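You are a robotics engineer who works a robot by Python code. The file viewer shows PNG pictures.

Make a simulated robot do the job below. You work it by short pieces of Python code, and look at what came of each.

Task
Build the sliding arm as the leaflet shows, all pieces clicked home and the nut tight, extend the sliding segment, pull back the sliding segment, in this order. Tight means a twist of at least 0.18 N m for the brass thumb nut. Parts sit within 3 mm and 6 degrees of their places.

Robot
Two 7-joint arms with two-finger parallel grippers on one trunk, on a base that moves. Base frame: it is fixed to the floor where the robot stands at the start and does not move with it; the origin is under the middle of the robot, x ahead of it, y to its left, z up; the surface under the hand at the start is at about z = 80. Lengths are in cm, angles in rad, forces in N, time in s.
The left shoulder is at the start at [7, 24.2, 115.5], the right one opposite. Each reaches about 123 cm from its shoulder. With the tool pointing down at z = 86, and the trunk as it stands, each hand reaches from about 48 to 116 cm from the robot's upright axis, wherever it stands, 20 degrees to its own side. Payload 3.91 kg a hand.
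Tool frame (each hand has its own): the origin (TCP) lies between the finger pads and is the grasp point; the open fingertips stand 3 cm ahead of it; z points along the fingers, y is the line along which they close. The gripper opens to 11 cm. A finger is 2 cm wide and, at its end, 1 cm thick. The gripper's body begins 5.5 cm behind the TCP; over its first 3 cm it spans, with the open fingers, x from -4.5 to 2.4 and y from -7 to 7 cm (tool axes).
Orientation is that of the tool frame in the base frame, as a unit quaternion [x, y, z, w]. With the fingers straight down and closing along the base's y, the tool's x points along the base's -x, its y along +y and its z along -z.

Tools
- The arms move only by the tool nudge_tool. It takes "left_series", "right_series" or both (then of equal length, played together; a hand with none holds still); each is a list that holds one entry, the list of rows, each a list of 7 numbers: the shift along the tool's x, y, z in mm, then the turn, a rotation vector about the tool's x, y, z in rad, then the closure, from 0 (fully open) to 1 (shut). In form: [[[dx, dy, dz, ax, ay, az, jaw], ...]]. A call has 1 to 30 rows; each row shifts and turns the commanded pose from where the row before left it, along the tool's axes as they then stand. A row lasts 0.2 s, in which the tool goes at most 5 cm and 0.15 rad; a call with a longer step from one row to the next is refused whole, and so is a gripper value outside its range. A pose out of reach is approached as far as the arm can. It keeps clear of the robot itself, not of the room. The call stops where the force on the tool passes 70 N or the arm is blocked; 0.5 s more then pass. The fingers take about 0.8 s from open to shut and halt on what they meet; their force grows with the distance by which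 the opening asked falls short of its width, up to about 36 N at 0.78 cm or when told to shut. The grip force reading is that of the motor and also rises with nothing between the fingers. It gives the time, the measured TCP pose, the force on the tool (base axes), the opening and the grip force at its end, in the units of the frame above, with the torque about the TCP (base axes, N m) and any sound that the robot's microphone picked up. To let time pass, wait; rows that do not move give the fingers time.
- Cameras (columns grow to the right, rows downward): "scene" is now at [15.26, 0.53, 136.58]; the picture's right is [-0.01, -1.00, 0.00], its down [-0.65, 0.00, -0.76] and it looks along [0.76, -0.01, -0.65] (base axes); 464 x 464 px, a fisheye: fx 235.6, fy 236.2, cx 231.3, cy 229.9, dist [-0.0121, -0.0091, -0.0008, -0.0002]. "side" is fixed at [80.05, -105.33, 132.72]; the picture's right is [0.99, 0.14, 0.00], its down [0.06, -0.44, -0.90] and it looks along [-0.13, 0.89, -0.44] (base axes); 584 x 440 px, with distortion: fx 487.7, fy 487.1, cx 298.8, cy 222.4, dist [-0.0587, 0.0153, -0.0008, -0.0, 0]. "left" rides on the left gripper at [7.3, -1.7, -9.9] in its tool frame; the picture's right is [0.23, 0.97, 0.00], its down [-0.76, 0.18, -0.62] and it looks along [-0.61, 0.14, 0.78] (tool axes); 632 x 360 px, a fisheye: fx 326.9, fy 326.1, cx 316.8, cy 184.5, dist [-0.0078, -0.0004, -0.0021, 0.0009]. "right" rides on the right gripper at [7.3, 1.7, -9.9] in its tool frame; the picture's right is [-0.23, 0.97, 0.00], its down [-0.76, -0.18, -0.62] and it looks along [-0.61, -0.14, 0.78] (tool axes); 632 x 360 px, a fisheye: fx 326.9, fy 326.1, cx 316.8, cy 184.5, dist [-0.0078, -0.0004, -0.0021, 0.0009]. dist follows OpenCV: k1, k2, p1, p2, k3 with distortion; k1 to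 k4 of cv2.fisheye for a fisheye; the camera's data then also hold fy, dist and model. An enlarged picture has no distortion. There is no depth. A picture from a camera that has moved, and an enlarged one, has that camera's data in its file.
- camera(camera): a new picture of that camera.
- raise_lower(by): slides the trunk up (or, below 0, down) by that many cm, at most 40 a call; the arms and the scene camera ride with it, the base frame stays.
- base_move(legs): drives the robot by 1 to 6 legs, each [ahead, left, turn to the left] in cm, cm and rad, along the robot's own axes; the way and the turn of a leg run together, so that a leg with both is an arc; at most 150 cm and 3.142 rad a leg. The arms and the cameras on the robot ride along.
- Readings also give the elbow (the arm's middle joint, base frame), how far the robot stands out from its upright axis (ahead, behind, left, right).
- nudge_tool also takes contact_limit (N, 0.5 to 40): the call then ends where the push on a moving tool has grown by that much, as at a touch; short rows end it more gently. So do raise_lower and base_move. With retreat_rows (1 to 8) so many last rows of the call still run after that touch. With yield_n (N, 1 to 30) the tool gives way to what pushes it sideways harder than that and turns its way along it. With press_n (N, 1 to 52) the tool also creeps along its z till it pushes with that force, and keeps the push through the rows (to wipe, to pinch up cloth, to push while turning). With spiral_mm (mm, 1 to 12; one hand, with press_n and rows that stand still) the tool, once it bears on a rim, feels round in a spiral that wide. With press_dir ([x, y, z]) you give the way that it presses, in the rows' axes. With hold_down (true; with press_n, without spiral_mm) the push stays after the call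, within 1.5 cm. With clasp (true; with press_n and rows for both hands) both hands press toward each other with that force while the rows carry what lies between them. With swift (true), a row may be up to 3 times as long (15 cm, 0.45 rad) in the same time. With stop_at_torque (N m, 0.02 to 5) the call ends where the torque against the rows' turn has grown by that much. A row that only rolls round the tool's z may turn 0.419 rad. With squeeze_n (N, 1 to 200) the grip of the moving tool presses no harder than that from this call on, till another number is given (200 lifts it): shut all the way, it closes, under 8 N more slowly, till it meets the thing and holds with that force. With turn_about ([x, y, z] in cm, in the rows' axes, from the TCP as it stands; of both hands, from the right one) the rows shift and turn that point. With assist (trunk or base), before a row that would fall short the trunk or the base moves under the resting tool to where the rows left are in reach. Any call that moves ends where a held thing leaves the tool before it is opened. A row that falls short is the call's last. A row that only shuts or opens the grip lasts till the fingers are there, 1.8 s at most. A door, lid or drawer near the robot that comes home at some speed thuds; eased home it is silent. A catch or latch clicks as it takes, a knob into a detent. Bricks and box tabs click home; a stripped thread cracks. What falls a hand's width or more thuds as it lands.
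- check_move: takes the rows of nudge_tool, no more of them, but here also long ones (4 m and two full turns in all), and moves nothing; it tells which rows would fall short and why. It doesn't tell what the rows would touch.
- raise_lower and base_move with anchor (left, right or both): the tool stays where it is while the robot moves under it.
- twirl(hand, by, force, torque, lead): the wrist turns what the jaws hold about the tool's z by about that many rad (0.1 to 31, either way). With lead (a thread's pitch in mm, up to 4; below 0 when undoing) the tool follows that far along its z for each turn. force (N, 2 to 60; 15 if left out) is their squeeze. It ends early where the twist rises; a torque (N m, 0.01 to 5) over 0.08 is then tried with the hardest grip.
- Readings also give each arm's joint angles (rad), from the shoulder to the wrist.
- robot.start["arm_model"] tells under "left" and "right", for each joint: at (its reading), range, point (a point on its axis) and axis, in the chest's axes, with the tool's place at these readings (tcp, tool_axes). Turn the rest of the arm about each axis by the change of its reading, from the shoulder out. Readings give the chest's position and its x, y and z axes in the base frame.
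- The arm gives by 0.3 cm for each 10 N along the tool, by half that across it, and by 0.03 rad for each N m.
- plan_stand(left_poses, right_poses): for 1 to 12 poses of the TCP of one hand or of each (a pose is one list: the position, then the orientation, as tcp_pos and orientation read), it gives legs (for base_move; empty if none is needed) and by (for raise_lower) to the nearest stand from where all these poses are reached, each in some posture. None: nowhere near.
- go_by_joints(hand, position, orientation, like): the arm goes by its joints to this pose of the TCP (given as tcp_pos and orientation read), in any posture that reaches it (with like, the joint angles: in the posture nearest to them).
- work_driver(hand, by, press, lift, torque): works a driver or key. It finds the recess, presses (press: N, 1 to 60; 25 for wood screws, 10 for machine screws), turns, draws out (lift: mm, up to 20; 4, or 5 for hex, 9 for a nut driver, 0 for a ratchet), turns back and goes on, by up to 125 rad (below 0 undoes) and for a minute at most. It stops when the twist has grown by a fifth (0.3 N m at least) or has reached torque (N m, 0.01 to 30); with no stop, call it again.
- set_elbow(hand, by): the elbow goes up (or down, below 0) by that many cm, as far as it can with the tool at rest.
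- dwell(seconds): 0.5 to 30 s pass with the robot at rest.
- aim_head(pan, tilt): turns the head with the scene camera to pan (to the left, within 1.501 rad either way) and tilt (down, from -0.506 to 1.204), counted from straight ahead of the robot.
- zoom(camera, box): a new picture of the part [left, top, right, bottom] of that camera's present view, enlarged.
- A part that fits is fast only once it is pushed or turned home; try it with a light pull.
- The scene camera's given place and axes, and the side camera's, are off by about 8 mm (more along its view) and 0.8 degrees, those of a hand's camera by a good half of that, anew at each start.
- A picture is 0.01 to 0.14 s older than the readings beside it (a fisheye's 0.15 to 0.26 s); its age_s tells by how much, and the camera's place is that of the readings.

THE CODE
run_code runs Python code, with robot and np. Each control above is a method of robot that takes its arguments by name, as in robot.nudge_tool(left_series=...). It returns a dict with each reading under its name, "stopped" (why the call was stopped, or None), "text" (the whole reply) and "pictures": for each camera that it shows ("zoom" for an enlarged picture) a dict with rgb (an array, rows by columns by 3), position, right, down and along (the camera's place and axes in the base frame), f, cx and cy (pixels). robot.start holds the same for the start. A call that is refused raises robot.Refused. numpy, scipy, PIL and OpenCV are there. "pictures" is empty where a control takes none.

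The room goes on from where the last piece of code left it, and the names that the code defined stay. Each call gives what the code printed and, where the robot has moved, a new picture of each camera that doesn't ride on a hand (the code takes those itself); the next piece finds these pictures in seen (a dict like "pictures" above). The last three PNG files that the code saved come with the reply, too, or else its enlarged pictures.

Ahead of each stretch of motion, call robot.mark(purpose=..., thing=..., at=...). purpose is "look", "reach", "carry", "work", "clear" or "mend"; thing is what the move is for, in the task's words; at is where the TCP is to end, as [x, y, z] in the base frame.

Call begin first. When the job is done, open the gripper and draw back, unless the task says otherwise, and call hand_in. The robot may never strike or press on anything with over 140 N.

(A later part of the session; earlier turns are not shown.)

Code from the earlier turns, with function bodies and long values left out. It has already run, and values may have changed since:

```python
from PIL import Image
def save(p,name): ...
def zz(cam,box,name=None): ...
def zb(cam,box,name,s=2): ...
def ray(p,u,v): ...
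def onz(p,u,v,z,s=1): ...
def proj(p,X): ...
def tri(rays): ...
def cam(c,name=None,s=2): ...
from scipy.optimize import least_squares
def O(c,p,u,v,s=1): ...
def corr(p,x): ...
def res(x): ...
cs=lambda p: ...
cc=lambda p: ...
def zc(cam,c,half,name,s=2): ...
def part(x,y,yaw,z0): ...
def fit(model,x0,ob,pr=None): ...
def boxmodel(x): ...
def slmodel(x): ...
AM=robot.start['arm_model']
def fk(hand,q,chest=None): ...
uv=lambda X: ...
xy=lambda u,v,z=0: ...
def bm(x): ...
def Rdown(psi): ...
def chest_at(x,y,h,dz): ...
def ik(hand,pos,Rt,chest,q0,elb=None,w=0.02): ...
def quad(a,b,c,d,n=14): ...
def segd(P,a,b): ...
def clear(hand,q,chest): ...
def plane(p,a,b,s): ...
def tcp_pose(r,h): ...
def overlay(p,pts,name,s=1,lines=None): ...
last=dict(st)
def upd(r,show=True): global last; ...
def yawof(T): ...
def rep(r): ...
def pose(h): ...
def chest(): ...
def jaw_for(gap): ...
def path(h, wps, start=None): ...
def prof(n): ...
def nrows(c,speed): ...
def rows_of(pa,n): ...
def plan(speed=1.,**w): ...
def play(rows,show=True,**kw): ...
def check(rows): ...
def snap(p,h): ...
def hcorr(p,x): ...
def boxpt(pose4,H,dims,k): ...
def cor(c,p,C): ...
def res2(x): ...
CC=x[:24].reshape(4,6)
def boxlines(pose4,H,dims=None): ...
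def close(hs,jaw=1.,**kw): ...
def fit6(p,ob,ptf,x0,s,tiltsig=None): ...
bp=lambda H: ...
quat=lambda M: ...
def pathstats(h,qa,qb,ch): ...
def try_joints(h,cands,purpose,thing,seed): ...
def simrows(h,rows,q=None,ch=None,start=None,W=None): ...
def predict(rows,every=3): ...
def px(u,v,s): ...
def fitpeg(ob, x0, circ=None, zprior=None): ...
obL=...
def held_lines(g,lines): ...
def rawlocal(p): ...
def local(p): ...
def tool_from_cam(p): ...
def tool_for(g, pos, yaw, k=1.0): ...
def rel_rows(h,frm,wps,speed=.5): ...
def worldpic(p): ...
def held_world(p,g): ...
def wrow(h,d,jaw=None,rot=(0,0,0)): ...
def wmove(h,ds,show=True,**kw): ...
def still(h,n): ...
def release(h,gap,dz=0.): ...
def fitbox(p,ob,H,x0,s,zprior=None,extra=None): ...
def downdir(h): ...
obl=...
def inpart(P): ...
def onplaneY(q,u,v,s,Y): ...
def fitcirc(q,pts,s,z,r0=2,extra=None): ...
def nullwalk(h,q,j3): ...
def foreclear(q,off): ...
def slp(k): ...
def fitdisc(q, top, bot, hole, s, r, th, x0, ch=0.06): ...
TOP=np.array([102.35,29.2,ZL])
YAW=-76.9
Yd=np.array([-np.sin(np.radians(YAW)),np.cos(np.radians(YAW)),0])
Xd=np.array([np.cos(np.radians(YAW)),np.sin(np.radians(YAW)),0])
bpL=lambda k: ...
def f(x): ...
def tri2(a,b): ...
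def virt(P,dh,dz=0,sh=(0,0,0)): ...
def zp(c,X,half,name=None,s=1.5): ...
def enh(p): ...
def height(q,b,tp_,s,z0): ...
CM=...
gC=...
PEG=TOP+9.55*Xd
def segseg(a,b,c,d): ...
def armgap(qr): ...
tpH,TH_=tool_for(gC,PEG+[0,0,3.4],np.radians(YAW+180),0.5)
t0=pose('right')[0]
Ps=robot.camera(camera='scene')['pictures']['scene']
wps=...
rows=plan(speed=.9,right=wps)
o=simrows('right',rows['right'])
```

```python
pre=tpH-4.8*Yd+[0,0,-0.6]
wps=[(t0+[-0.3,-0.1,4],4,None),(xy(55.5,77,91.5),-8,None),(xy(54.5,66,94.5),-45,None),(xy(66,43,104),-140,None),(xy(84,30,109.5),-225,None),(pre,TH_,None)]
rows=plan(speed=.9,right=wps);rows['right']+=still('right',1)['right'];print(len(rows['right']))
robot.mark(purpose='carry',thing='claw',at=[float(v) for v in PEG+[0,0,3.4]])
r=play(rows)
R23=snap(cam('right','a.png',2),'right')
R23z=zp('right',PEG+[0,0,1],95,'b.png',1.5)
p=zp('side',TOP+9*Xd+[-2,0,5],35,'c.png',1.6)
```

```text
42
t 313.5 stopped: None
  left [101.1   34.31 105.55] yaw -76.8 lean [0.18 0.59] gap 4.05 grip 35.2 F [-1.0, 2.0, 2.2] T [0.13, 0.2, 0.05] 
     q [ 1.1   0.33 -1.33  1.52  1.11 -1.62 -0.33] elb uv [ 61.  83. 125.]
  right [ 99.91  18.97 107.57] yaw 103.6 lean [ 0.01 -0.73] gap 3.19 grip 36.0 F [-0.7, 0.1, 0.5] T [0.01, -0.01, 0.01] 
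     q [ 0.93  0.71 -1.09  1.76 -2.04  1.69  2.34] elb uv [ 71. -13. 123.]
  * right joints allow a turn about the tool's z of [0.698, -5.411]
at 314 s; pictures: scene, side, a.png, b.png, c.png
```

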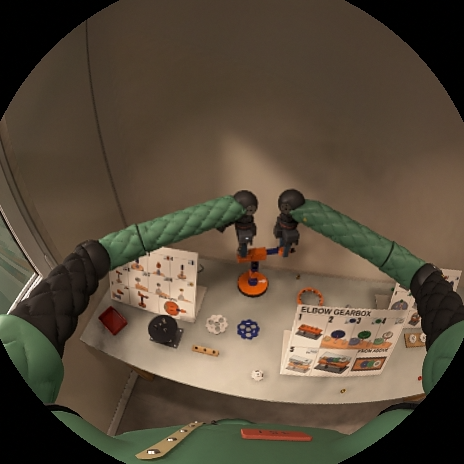

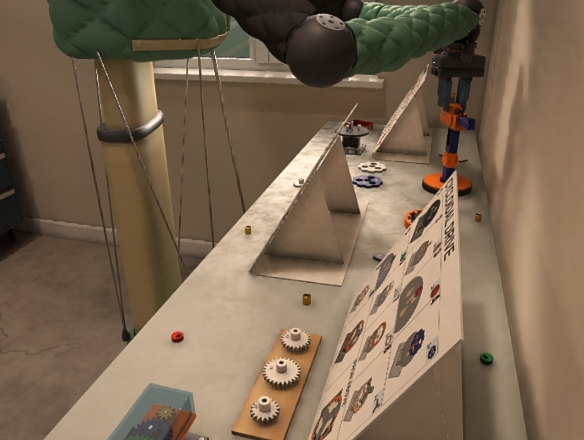

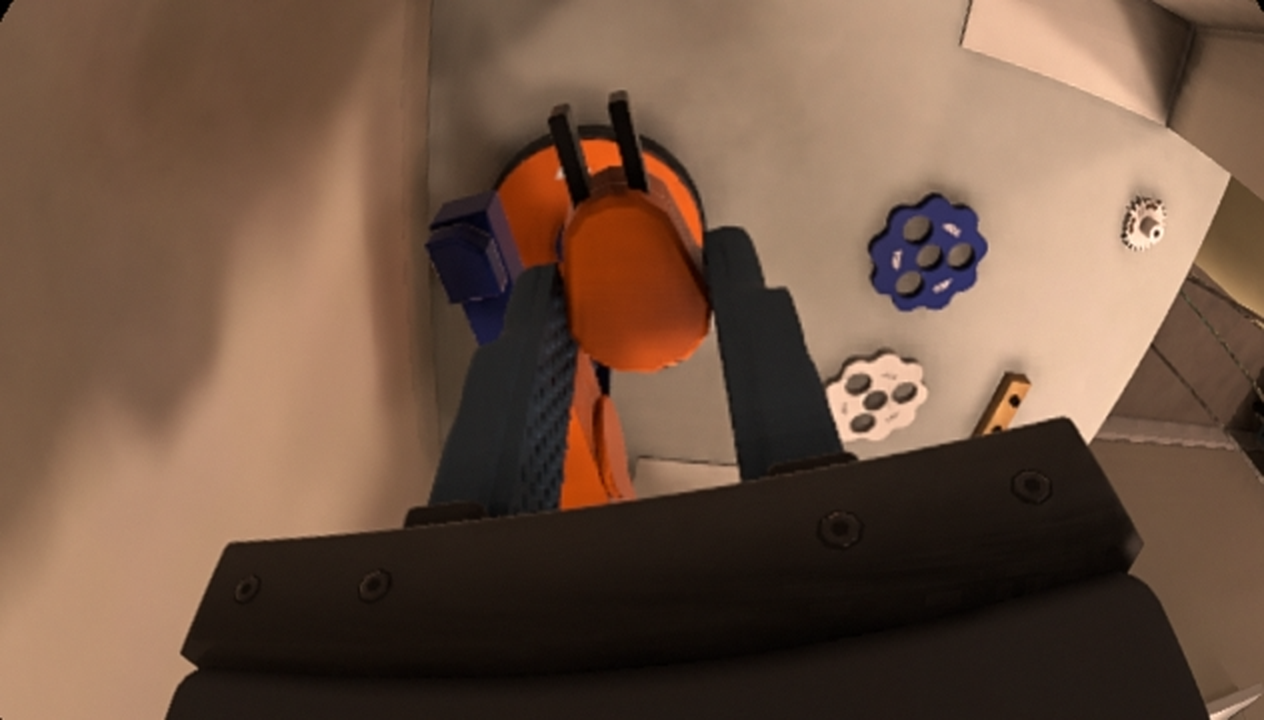

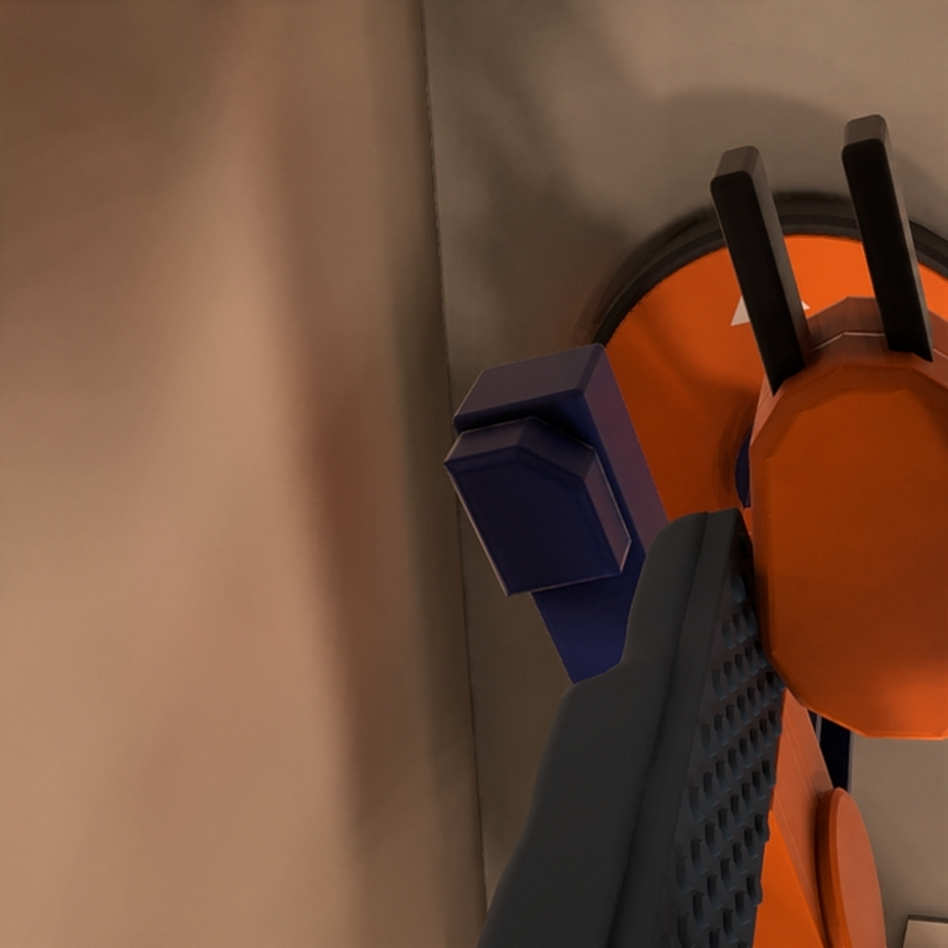

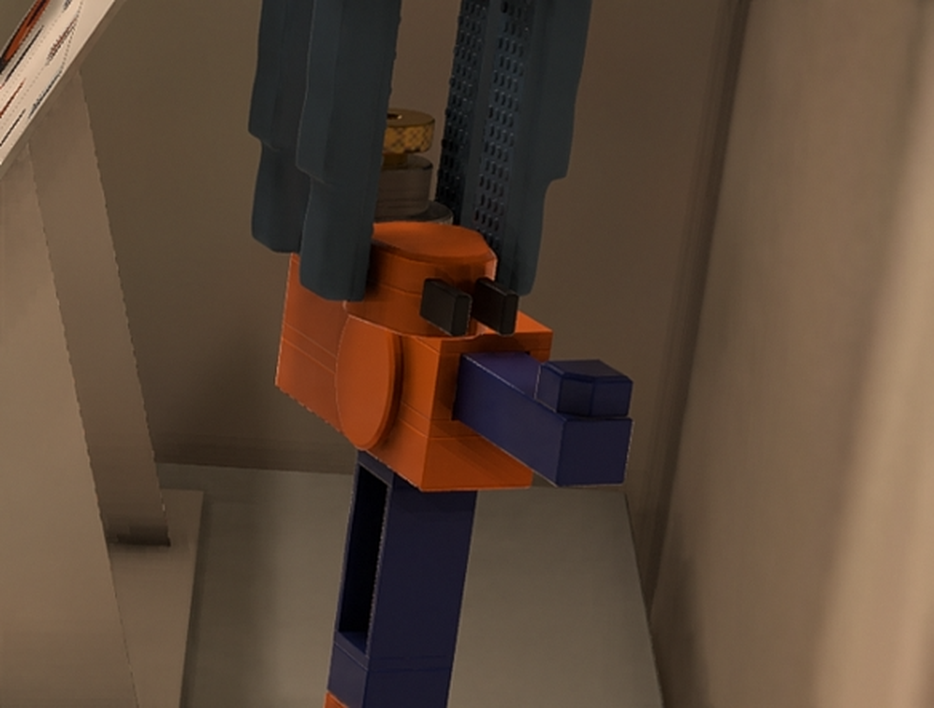

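```python
print([(o_[1],) for o_ in obL]); print([(o_[1],) for o_ in obl] if len(obl[0])>3 else obl)
R23y=zp('right',PEG+[0,0,0.5],45,None)
def enh2(p,name,s=1.5,g=0.55):
    a=(p['rgb']/255.)**g; im=Image.fromarray((a*255).astype(np.uint8)); im.resize((int(im.width*s),int(im.height*s)),Image.LANCZOS).save(name)
enh2(R23y,'a.png')
R23x=zp('right',pose('right')[0]+1.3*Xd+[0,0,-2],85,None); enh2(R23x,'b.png',1.5,0.8)
Sc23=zp('scene',PEG-2*Yd+[0,0,1],20,'c.png',2)
```

```text
[((-1.0, -0.79, 0),), ((-1.0, 0.79, 0),), ((-1.0, -0.79, 1.23),), ((-1.0, 0.79, 1.23),), ((0.42, -0.79, 1.23),)]
[(('b', -1, -1, 0), 331, 260), (('b', -1, 1, 0), 552, 204), (('b', -1, -1, 1), 291, 498), (('b', -1, 1, 1), 583, 426), (('b', 1, -1, 1), 377, 804), (('b', 1, 1, 1), 646, 746), (('p', -1, -1, 0), 353, 534), (('p', -1, -1, 1), 347, 594), (('p', 1, -1, 1), 410, 823), (('p', 1, 1, 1), 599, 782)]
at 314 s; pictures: a.png, b.png, c.png
```

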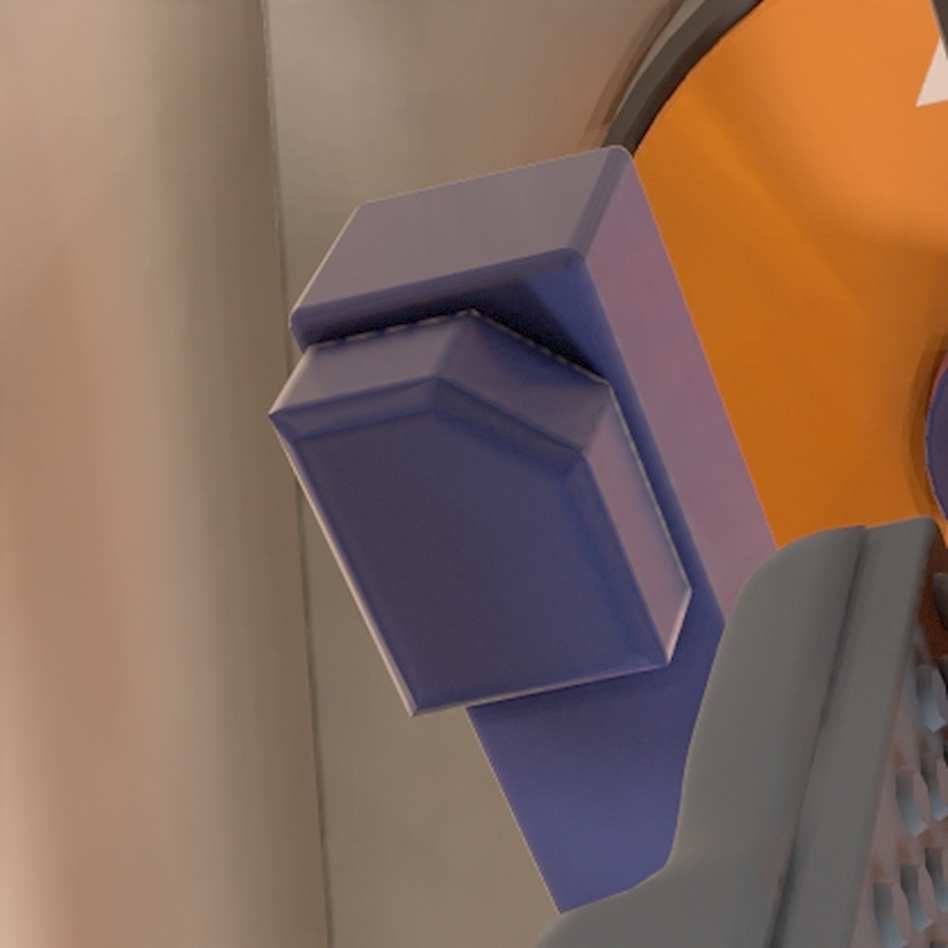

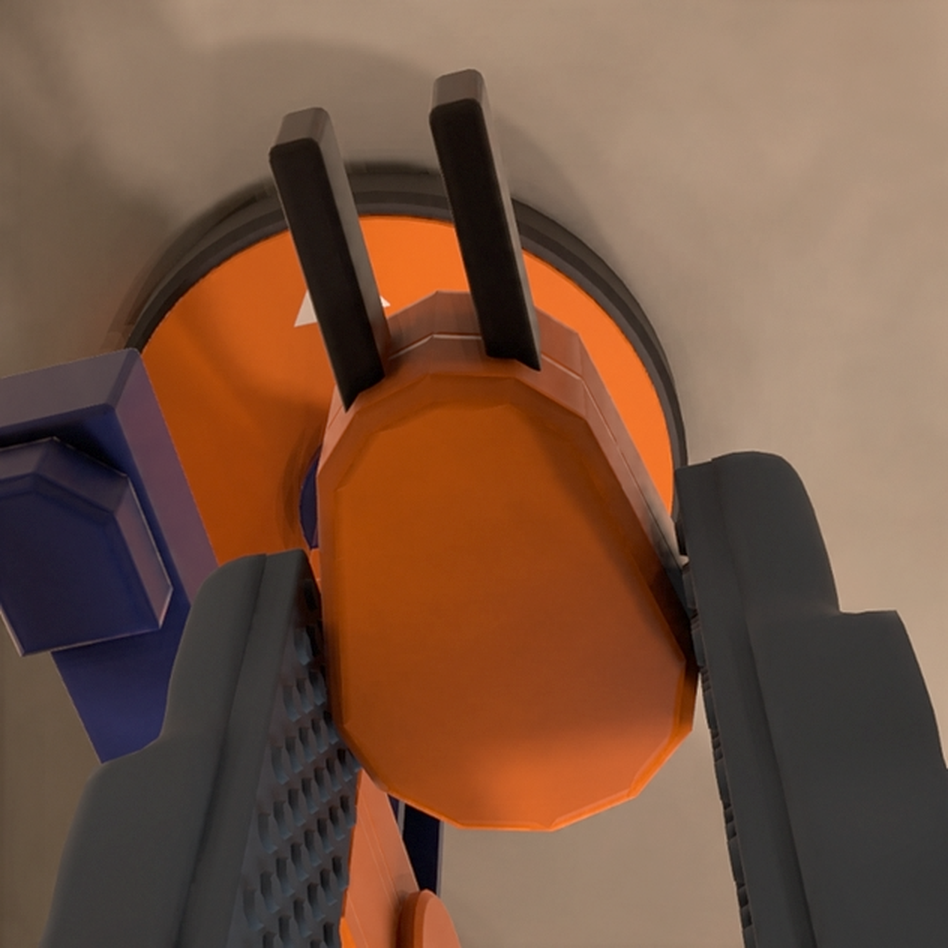

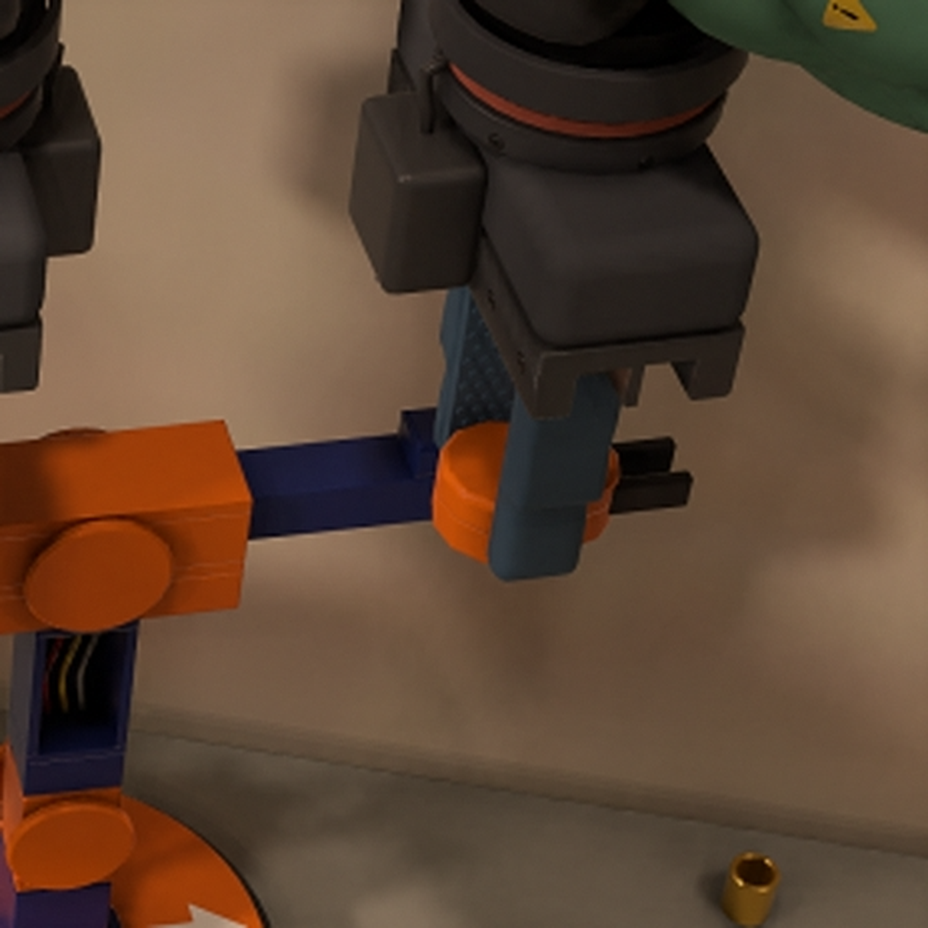

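```python
Qp=worldpic(R23y)
pk=[((-1,.79,1),414,716),((-1,-.79,1),668,665),((-1,-.79,0),692,592),((.42,-.79,0),609,385),((.42,-.79,1),583,450),((1,.79,1),270,414),((1,.79,0),308,346)]
def f(x):
    T=part(*x[:4]);r=[]
    for k,u_,v_ in pk:
        o,d=ray(Qp,*px(u_,v_,1.5));r+=list(np.cross(T(k[0],k[1],k[2]*x[4])-o,d)/.012)
    return r
so=least_squares(f,[104.5,19.9,np.radians(YAW),101.55,.75]);print(so.x,np.degrees(so.x[2]),np.sqrt(np.mean(so.fun**2)))
for zz0 in (101.2,101.4,101.55,101.7):
    s2=least_squares(lambda x:f(np.r_[x[:3],zz0,x[3]]),[104.5,19.9,np.radians(YAW),.75]);print(zz0,s2.x,np.degrees(s2.x[2]),np.sqrt(np.mean(s2.fun**2)))
xP=so.x
for u_,v_ in [(290,320),(583,250),(466,708),(560,912)]:
    P=onz(Qp,u_,v_,xP[3],1.5)-np.r_[xP[:2],xP[3]];print((P@Xd).round(2),(P@Yd).round(2))
ob=[(1,370,790),(2,459,829),(3,552,831),(4,638,797),(5,693,727),(7,295,148),(8,455,108),(9,442,292),(10,437,372)]
gC2=fit6(R23x,ob,lambda k:CM[k],[0,0,-3.39,0,0,0],1.5,0.02)
print(held_world(R23x,gC2),tool_from_cam(R23x)[0],pose('right')[0])
```

```text
[104.87  19.84  -1.34 101.75   0.84] -76.88933198645849 0.5427992499620917
101.2 [105.01  20.11  -1.34   0.9 ] -76.85754193073268 1.8238138677600961
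101.4 [104.96  20.01  -1.34   0.88] -76.86886229891076 1.2335848916662706
101.55 [104.92  19.94  -1.34   0.86] -76.87753413078217 0.8336159584368968
101.7 [104.88  19.86  -1.34   0.84] -76.88636580070066 0.5652202532107269
1.18 0.83
1.21 -0.94
-1.45 0.84
-3.04 0.83
fit pos [ 0.04 -0.08 -3.45] rot deg [-0.66 -1.73 -0.52] rms mm 0.19
(array([100.13,  19.09, 104.23]), np.float64(103.09450154586243), array([-0.21, -1.04])) [100.06  19.08 107.68] [ 99.91  18.97 107.57]
at 314 s; pictures: none, as the robot has not moved
```

```python
p=zb('scene',[105,240,205,340],'a.png',2)
p=zb('scene',[125,280,185,325],'b.png',2)
cam('left','c.png',2)
```

```text
at 314 s; pictures: a.png, b.png, c.png
```

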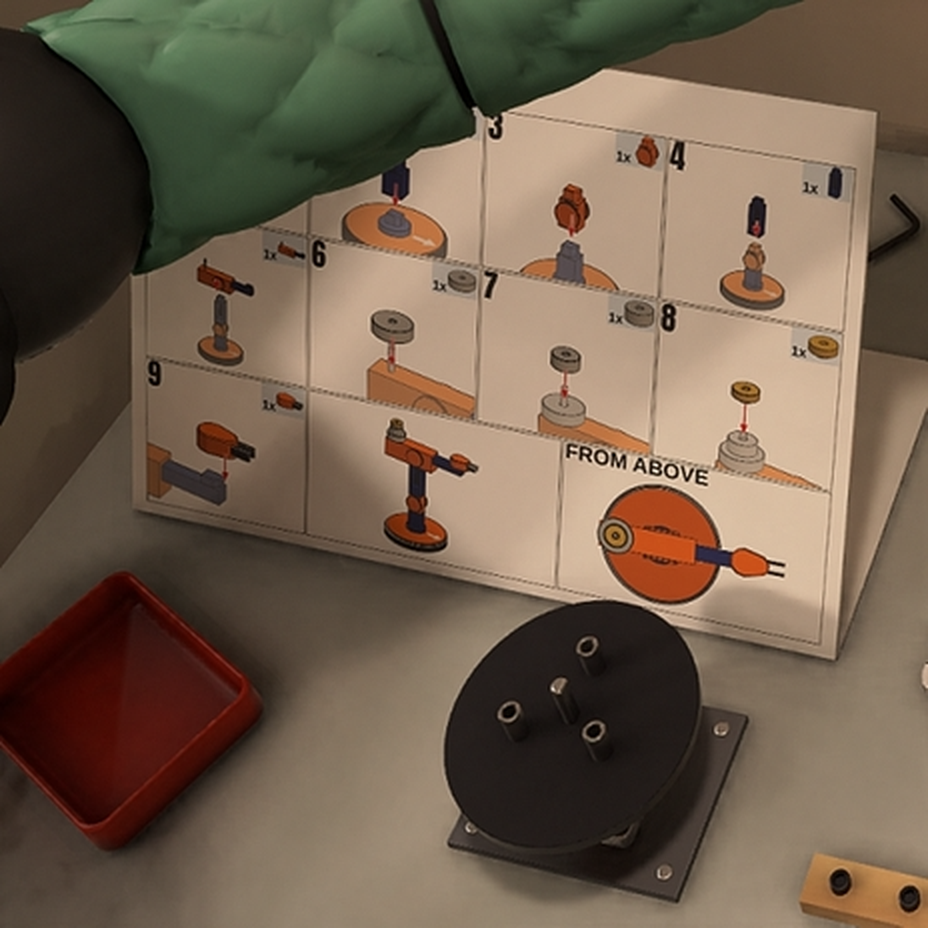

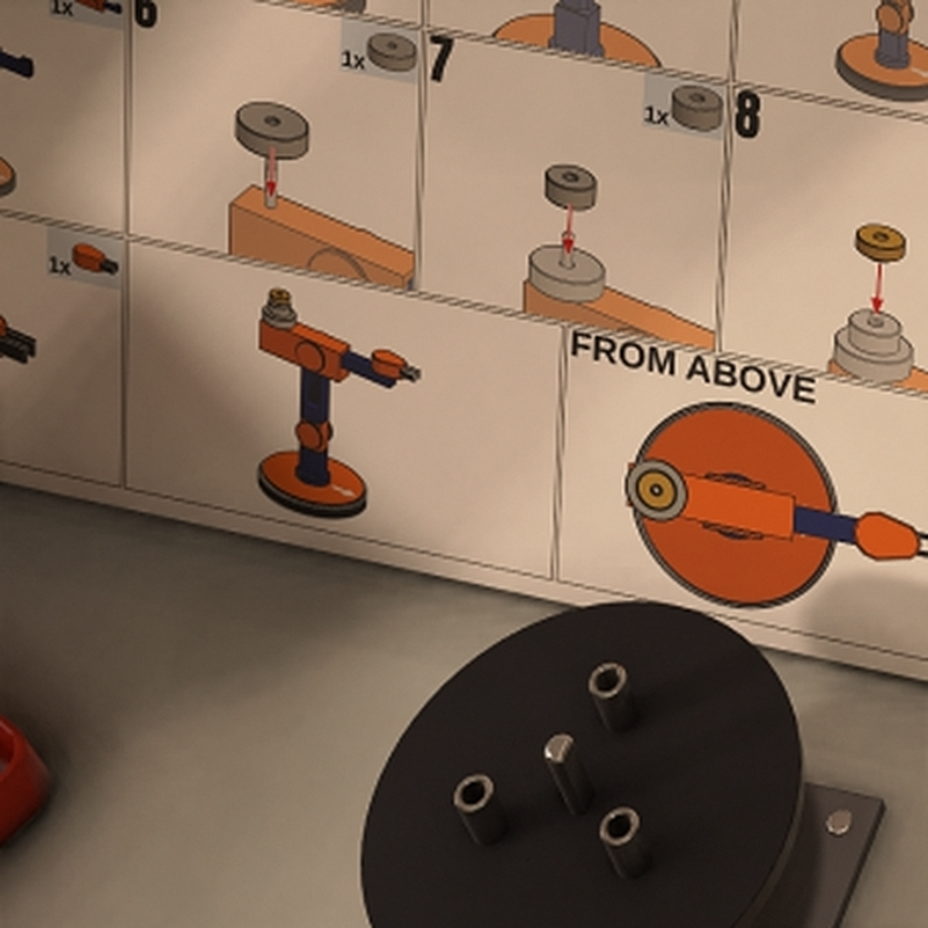

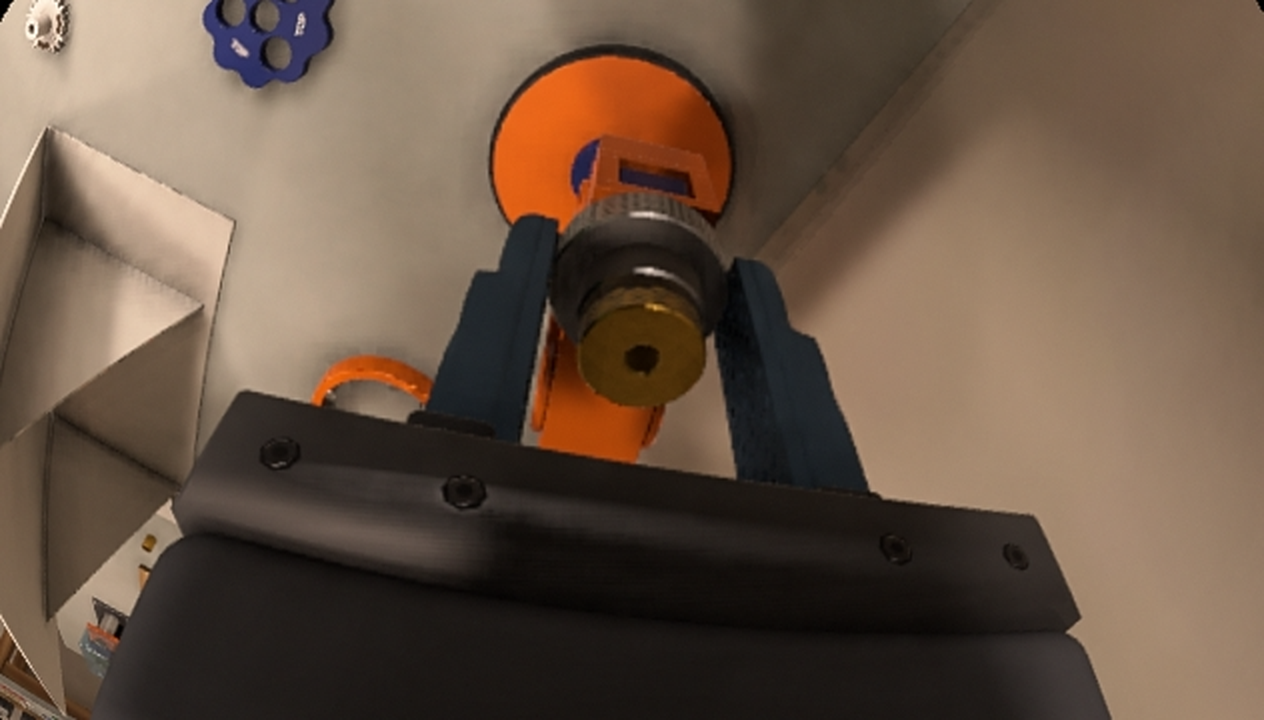

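```python
frm=tool_from_cam(R23x); hw=held_world(R23x,gC2)[0]
PEG2=np.array([xP[0],xP[1],xP[3]])
d=PEG2+[0,0,1.3]-hw; print(d)
robot.mark(purpose='carry',thing='claw',at=[float(v) for v in frm[0]+d-[0,0,1.3]])
rows=rel_rows('right',frm,[(frm[0]+d*[.85,.85,.3],None,None),(frm[0]+d,None,None)],speed=.35)
rows['right']+=still('right',2)['right'];print(len(rows['right']))
r=play(rows)
R24z=zp('right',pose('right')[0]+0.5*Xd+[0,0,-2.5],95,None); enh2(R24z,'a.png',1.5,.7)
p=zp('side',PEG2+[0,0,1],18,'b.png',1.6)
p=zp('scene',PEG2+[0,0,1],14,'c.png',2)
```

```text
[ 4.73  0.75 -1.18]
7
t 315.0 stopped: None
  left [101.1   34.31 105.55] yaw -76.8 lean [0.18 0.59] gap 4.05 grip 36.3 F [-1.0, 2.2, 2.0] T [0.07, 0.17, -0.03] 
     q [ 1.1   0.33 -1.33  1.52  1.11 -1.62 -0.33] elb uv [ 61.  83. 125.]
  right [104.56  19.7  106.63] yaw 103.6 lean [ 0.01 -0.73] gap 3.19 grip 36.4 F [0.6, 0.6, -1.1] T [0.03, 0.01, -0.02] 
     q [ 0.96  0.65 -1.09  1.63 -2.05  1.67  2.28] elb uv [ 73. -10. 123.]
  * left_mean force [-1.84, 2.31, 2.27]
  * right_mean force [-0.28, 0.48, -0.3]
  * right joints allow a turn about the tool's z of [1.047, -5.236]
at 315 s; pictures: scene, side, a.png, b.png, c.png
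```

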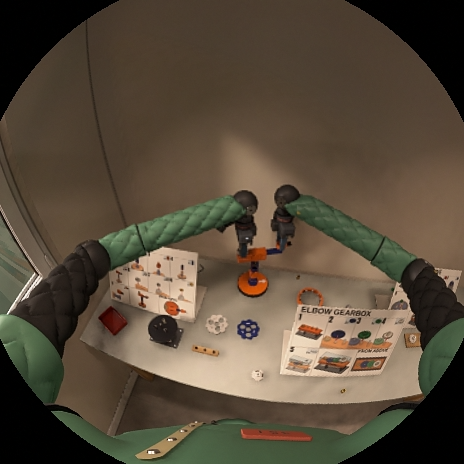

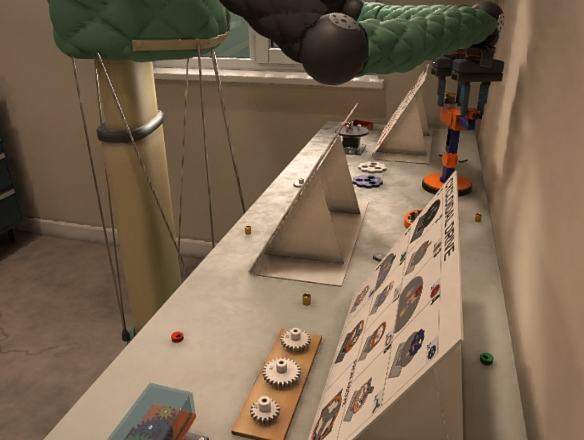

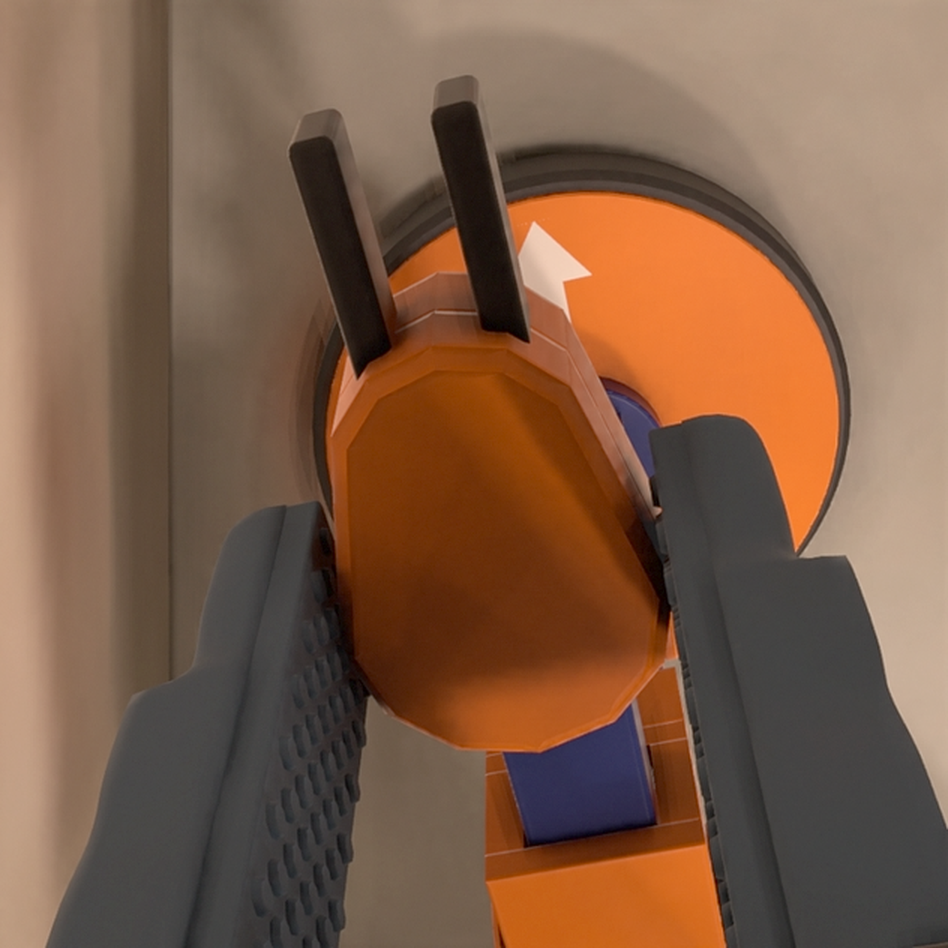

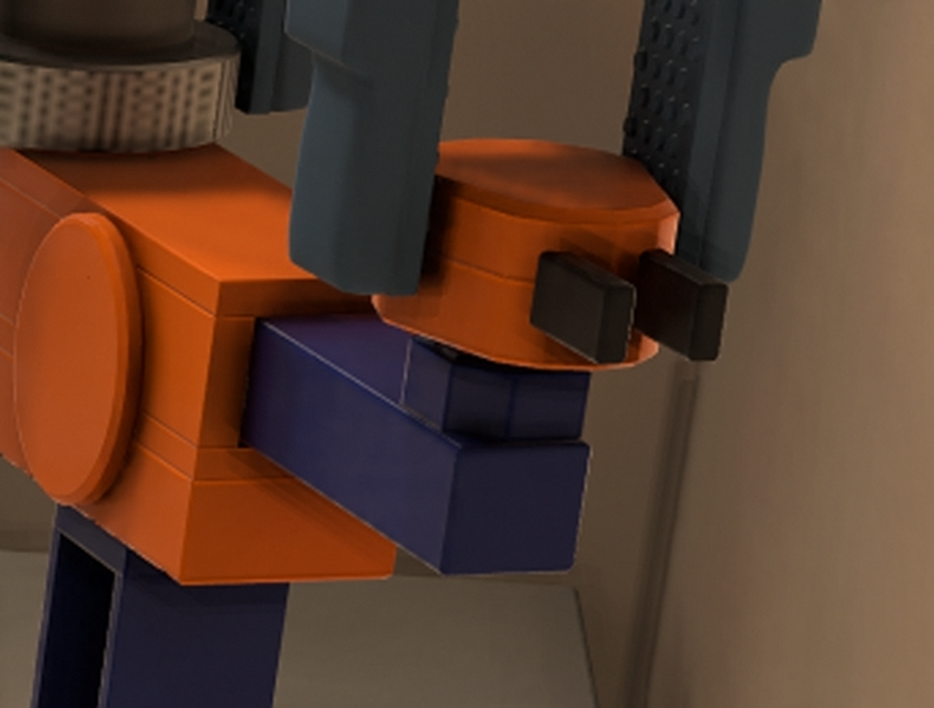

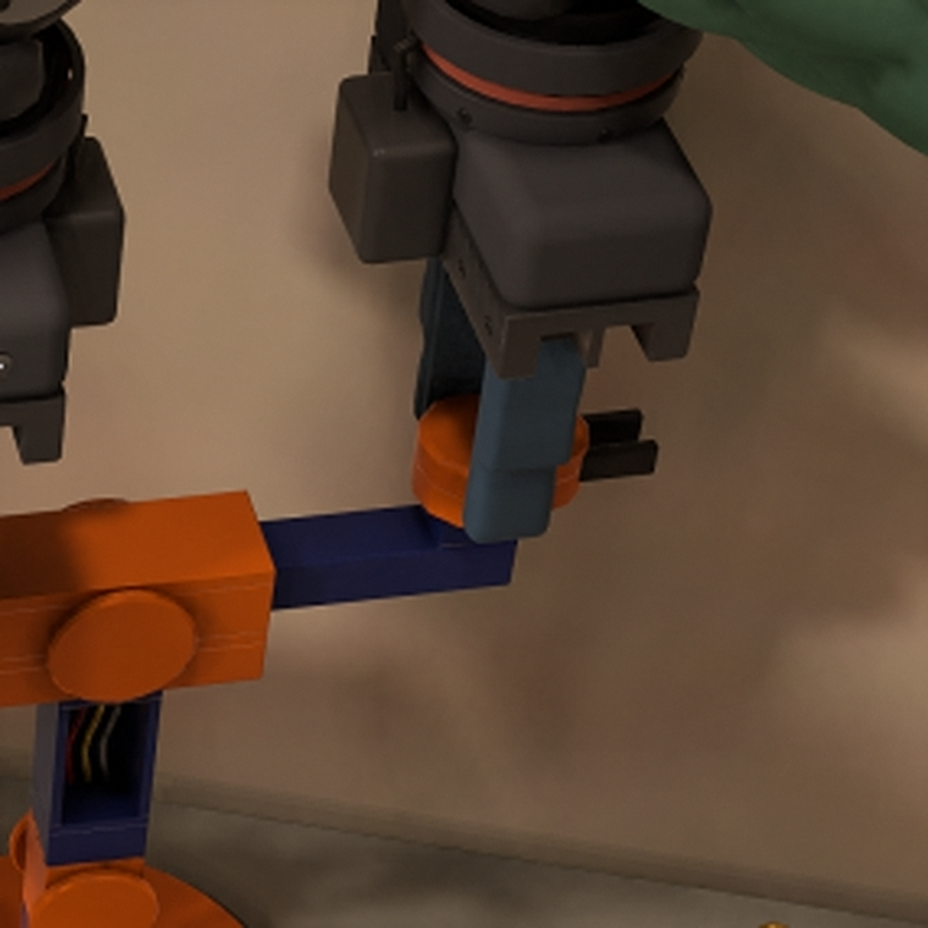

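```python
Qp=worldpic(R24z);hw=held_world(R24z,gC2);print(hw)
for u_,v_ in [(503,752),(525,845),(634,700),(657,822)]:
    P=onz(Qp,u_,v_,PEG2[2],1.5)-hw[0];print((P@Xd).round(2),(P@Yd).round(2))
Q23=worldpic(R23z)
for u_,v_ in [(788,700),(832,790)]:
    P=onz(Q23,u_,v_,PEG2[2]+.55,1.5)-PEG2;print('slider',(P@Xd).round(2),(P@Yd).round(2))
for u_,v_ in [(487,880),(708,843)]:
    P=onz(Qp,u_,v_,PEG2[2]+.55,1.5)-hw[0];print('slider front',(P@Xd).round(2),(P@Yd).round(2))
Qs_=cor('scene',p,CC)
def onY(q,u_,v_,s,P0):
    o,d=ray(q,*px(u_,v_,s));return o+d*((P0-o)@Yd)/(d@Yd)
e=onY(Qs_,516,541,2,PEG2-.87*Yd);pr=onY(Qs_,440,547,2,PEG2-.79*Yd);sf=onY(Qs_,274,570,2,PEG2-1.49*Yd)
jt=onY(Qs_,657,441,2,PEG2-.74*Yd);jt2=onY(Qs_,641,409,2,PEG2+.74*Yd)
for n_,P in dict(end=e,pegrear=pr,slider=sf,jaw=jt,jaw2=jt2).items(): print(n_,((P-PEG2)@Xd).round(2),(P-PEG2)[2].round(2))
```

```text
(array([104.62,  19.92, 103.24]), np.float64(103.1939860251398), array([-0.23, -1.1 ]))
-4.06 0.89
-5.71 0.94
-3.61 -0.92
-5.7 -0.89
slider -3.65 -2.3
slider -5.4 -2.49
slider front -5.74 1.48
slider front -5.73 -1.52
end 1.42 -0.59
pegrear -0.64 -0.59
slider -5.38 -0.04
jaw 4.83 2.49
jaw2 4.94 2.24
at 315 s; pictures: none, as the robot has not moved
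```

```python
robot.mark(purpose='work',thing='claw: press home on the sliding segment',at=[float(v) for v in pose('right')[0]-[0,0,1.4]])
r=play(still('right',5),press_n=20,spiral_mm=3,press_dir=downdir('right'))
print(r['text'][-900:])
p=zp('side',PEG2+[0,0,1],18,'b.png',1.6)
p=zp('scene',PEG2+[0,0,1],14,'c.png',2)
```

```text
t 317.6 stopped: stopped in row 5 (right hand): it sank and bears again, or is held from two sides; the commanded pose is now the measured one
  left [101.16  34.27 105.53] yaw -76.4 lean [-0.13  0.39] gap 4.05 grip 35.9 F [-0.8, 0.5, 3.5] T [-0.02, 0.12, 0.03] 
     q [ 1.1   0.33 -1.33  1.51  1.11 -1.62 -0.32] elb uv [ 61.  83. 124.]
  right [104.66  19.66 105.15] yaw 103.6 lean [-0.08 -0.66] gap 3.19 grip 35.6 F [-1.7, -0.8, 4.2] T [-0.06, 0.12, 0.0] 
     q [ 0.95  0.65 -1.1   1.61 -2.06  1.66  2.27] elb uv [ 73. -10. 123.]
  * left_mean force [-0.01, 1.76, 2.47]
  * right_mean force [-0.62, -0.59, 5.13]
  * right joints allow a turn about the tool's z of [1.047, -5.236]
  * the right tool went since the first touch [0.08, -0.06, -0.09]
  * heard snap
  * stopped in row 5 (right hand) it sank and bears again, or is held from two sides; the commanded pose is now the measured one
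p_pos: [104.66, 19.66, 105.15]
right_orientation: [0.786, -0.619, 0.003, 0.005]
right_ft_force: [-1.7, -0.8, 4.2]
right_mean force: [-0.62, -0.59, 5.13]
right_ft_torque: [-0.06, 0.12, 0.0]
right_finger_gap: 3.19
right_gripper_force: 35.6
right_joint angles: [0.951, 0.649, -1.096, 1.614, -2.061, 1.655, 2.265]
right_elbow: [71.11, -18.49, 122.91]
right joints allow a turn about the tool's z of: [1.047, -5.236]
the right tool went since the first touch: [0.08, -0.06, -0.09]
trunk travel left (down, up): [-92.2, 1.8]
robot x, y, heading: [20.54, 31.02, 0.111]
stands out: [88.0, 27.0, 46.8, 64.3]
chest position: [22.5, 30.96, 147.66]
chest axes: [[0.9942, 0.1074, -0.0104], [-0.1074, 0.9942, 0.0013], [0.0105, -0.0001, 0.9999]]
head pan, tilt: [-0.009, 0.707]
heard: snap
stopped in row 5 (right hand): it sank and bears again, or is held from two sides; the commanded pose is now the measured one
at 318 s; pictures: scene, side, b.png, c.png
```

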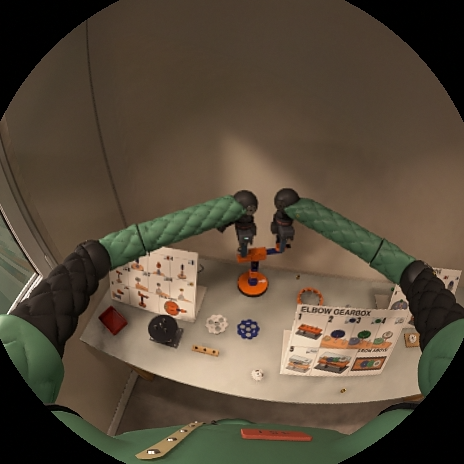

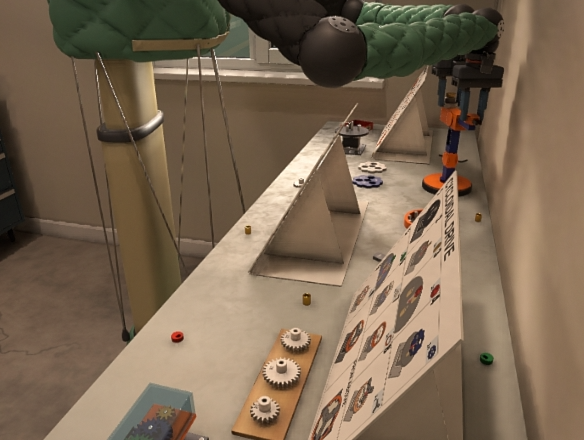

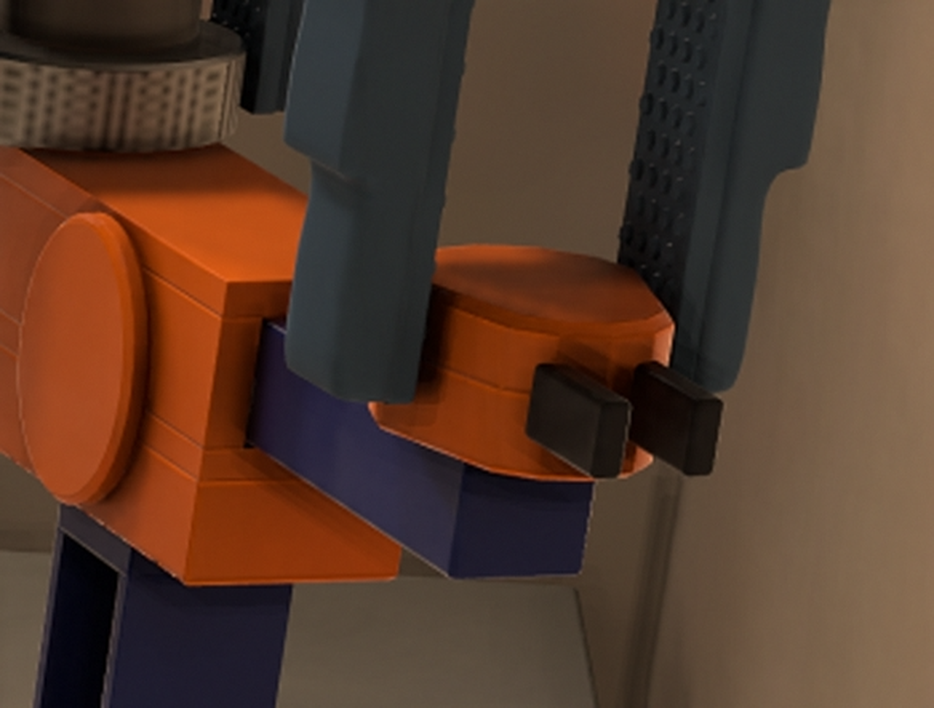

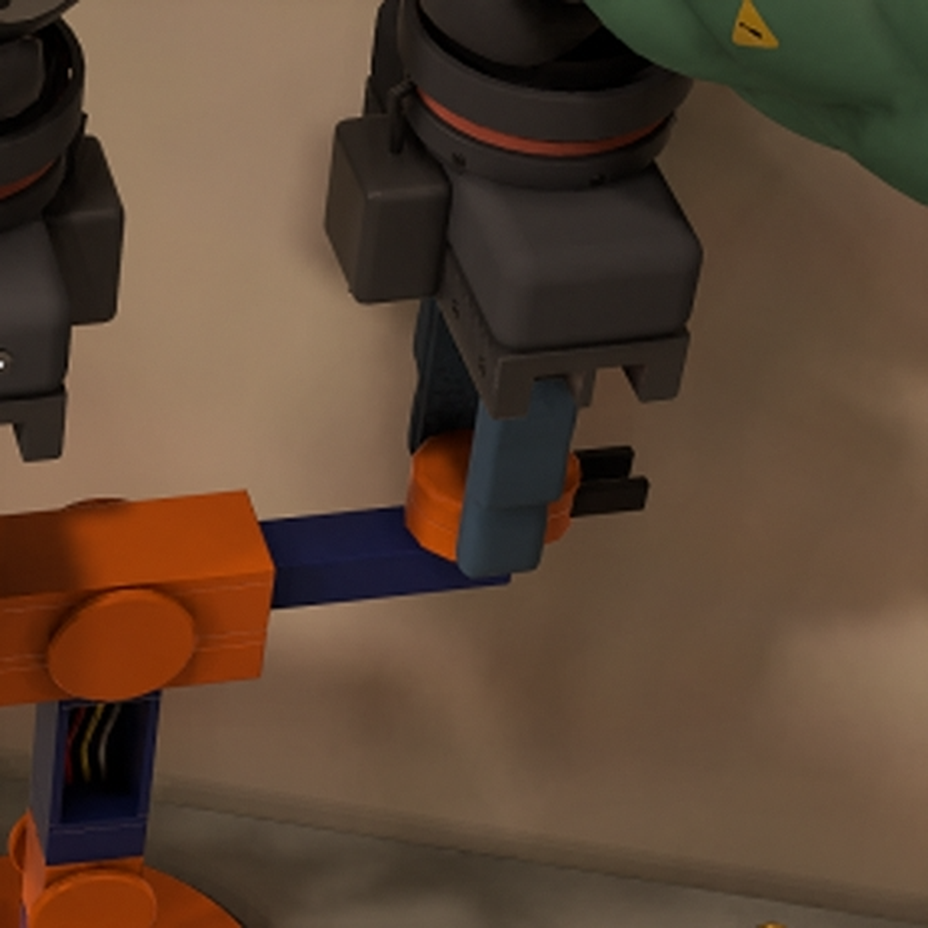

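```python
robot.mark(purpose='work',thing='claw: light pull to check that it holds',at=[float(v) for v in pose('right')[0]+[0,0,.3]])
r=wmove('right',[(0,0,.15),(0,0,.15),(0,0,0),(0,0,0),(0,0,0)])
p=zp('side',PEG2+[0,0,1],18,'b.png',1.6)
p=zp('side',TOP+[0,0,-6],50,'c.png',1.6)
```

```text
t 318.9 stopped: None
  left [101.02  34.18 105.52] yaw -76.5 lean [0.16 0.75] gap 4.05 grip 35.7 F [0.1, 2.9, 0.5] T [0.06, -0.01, 0.03] 
     q [ 1.1   0.33 -1.33  1.52  1.1  -1.62 -0.32] elb uv [ 61.  83. 125.]
  right [104.57  19.67 105.59] yaw 103.8 lean [ 0.06 -0.48] gap 3.19 grip 36.3 F [0.5, -0.2, -0.8] T [-0.02, 0.01, 0.04] 
     q [ 0.95  0.65 -1.09  1.62 -2.06  1.66  2.27] elb uv [ 73. -10. 123.]
  * left_mean force [-0.94, 2.87, 1.51]
  * right_mean force [0.17, 0.6, -3.87]
  * right joints allow a turn about the tool's z of [1.047, -5.236]
  * heard pop
at 319 s; pictures: scene, side, b.png, c.png
```

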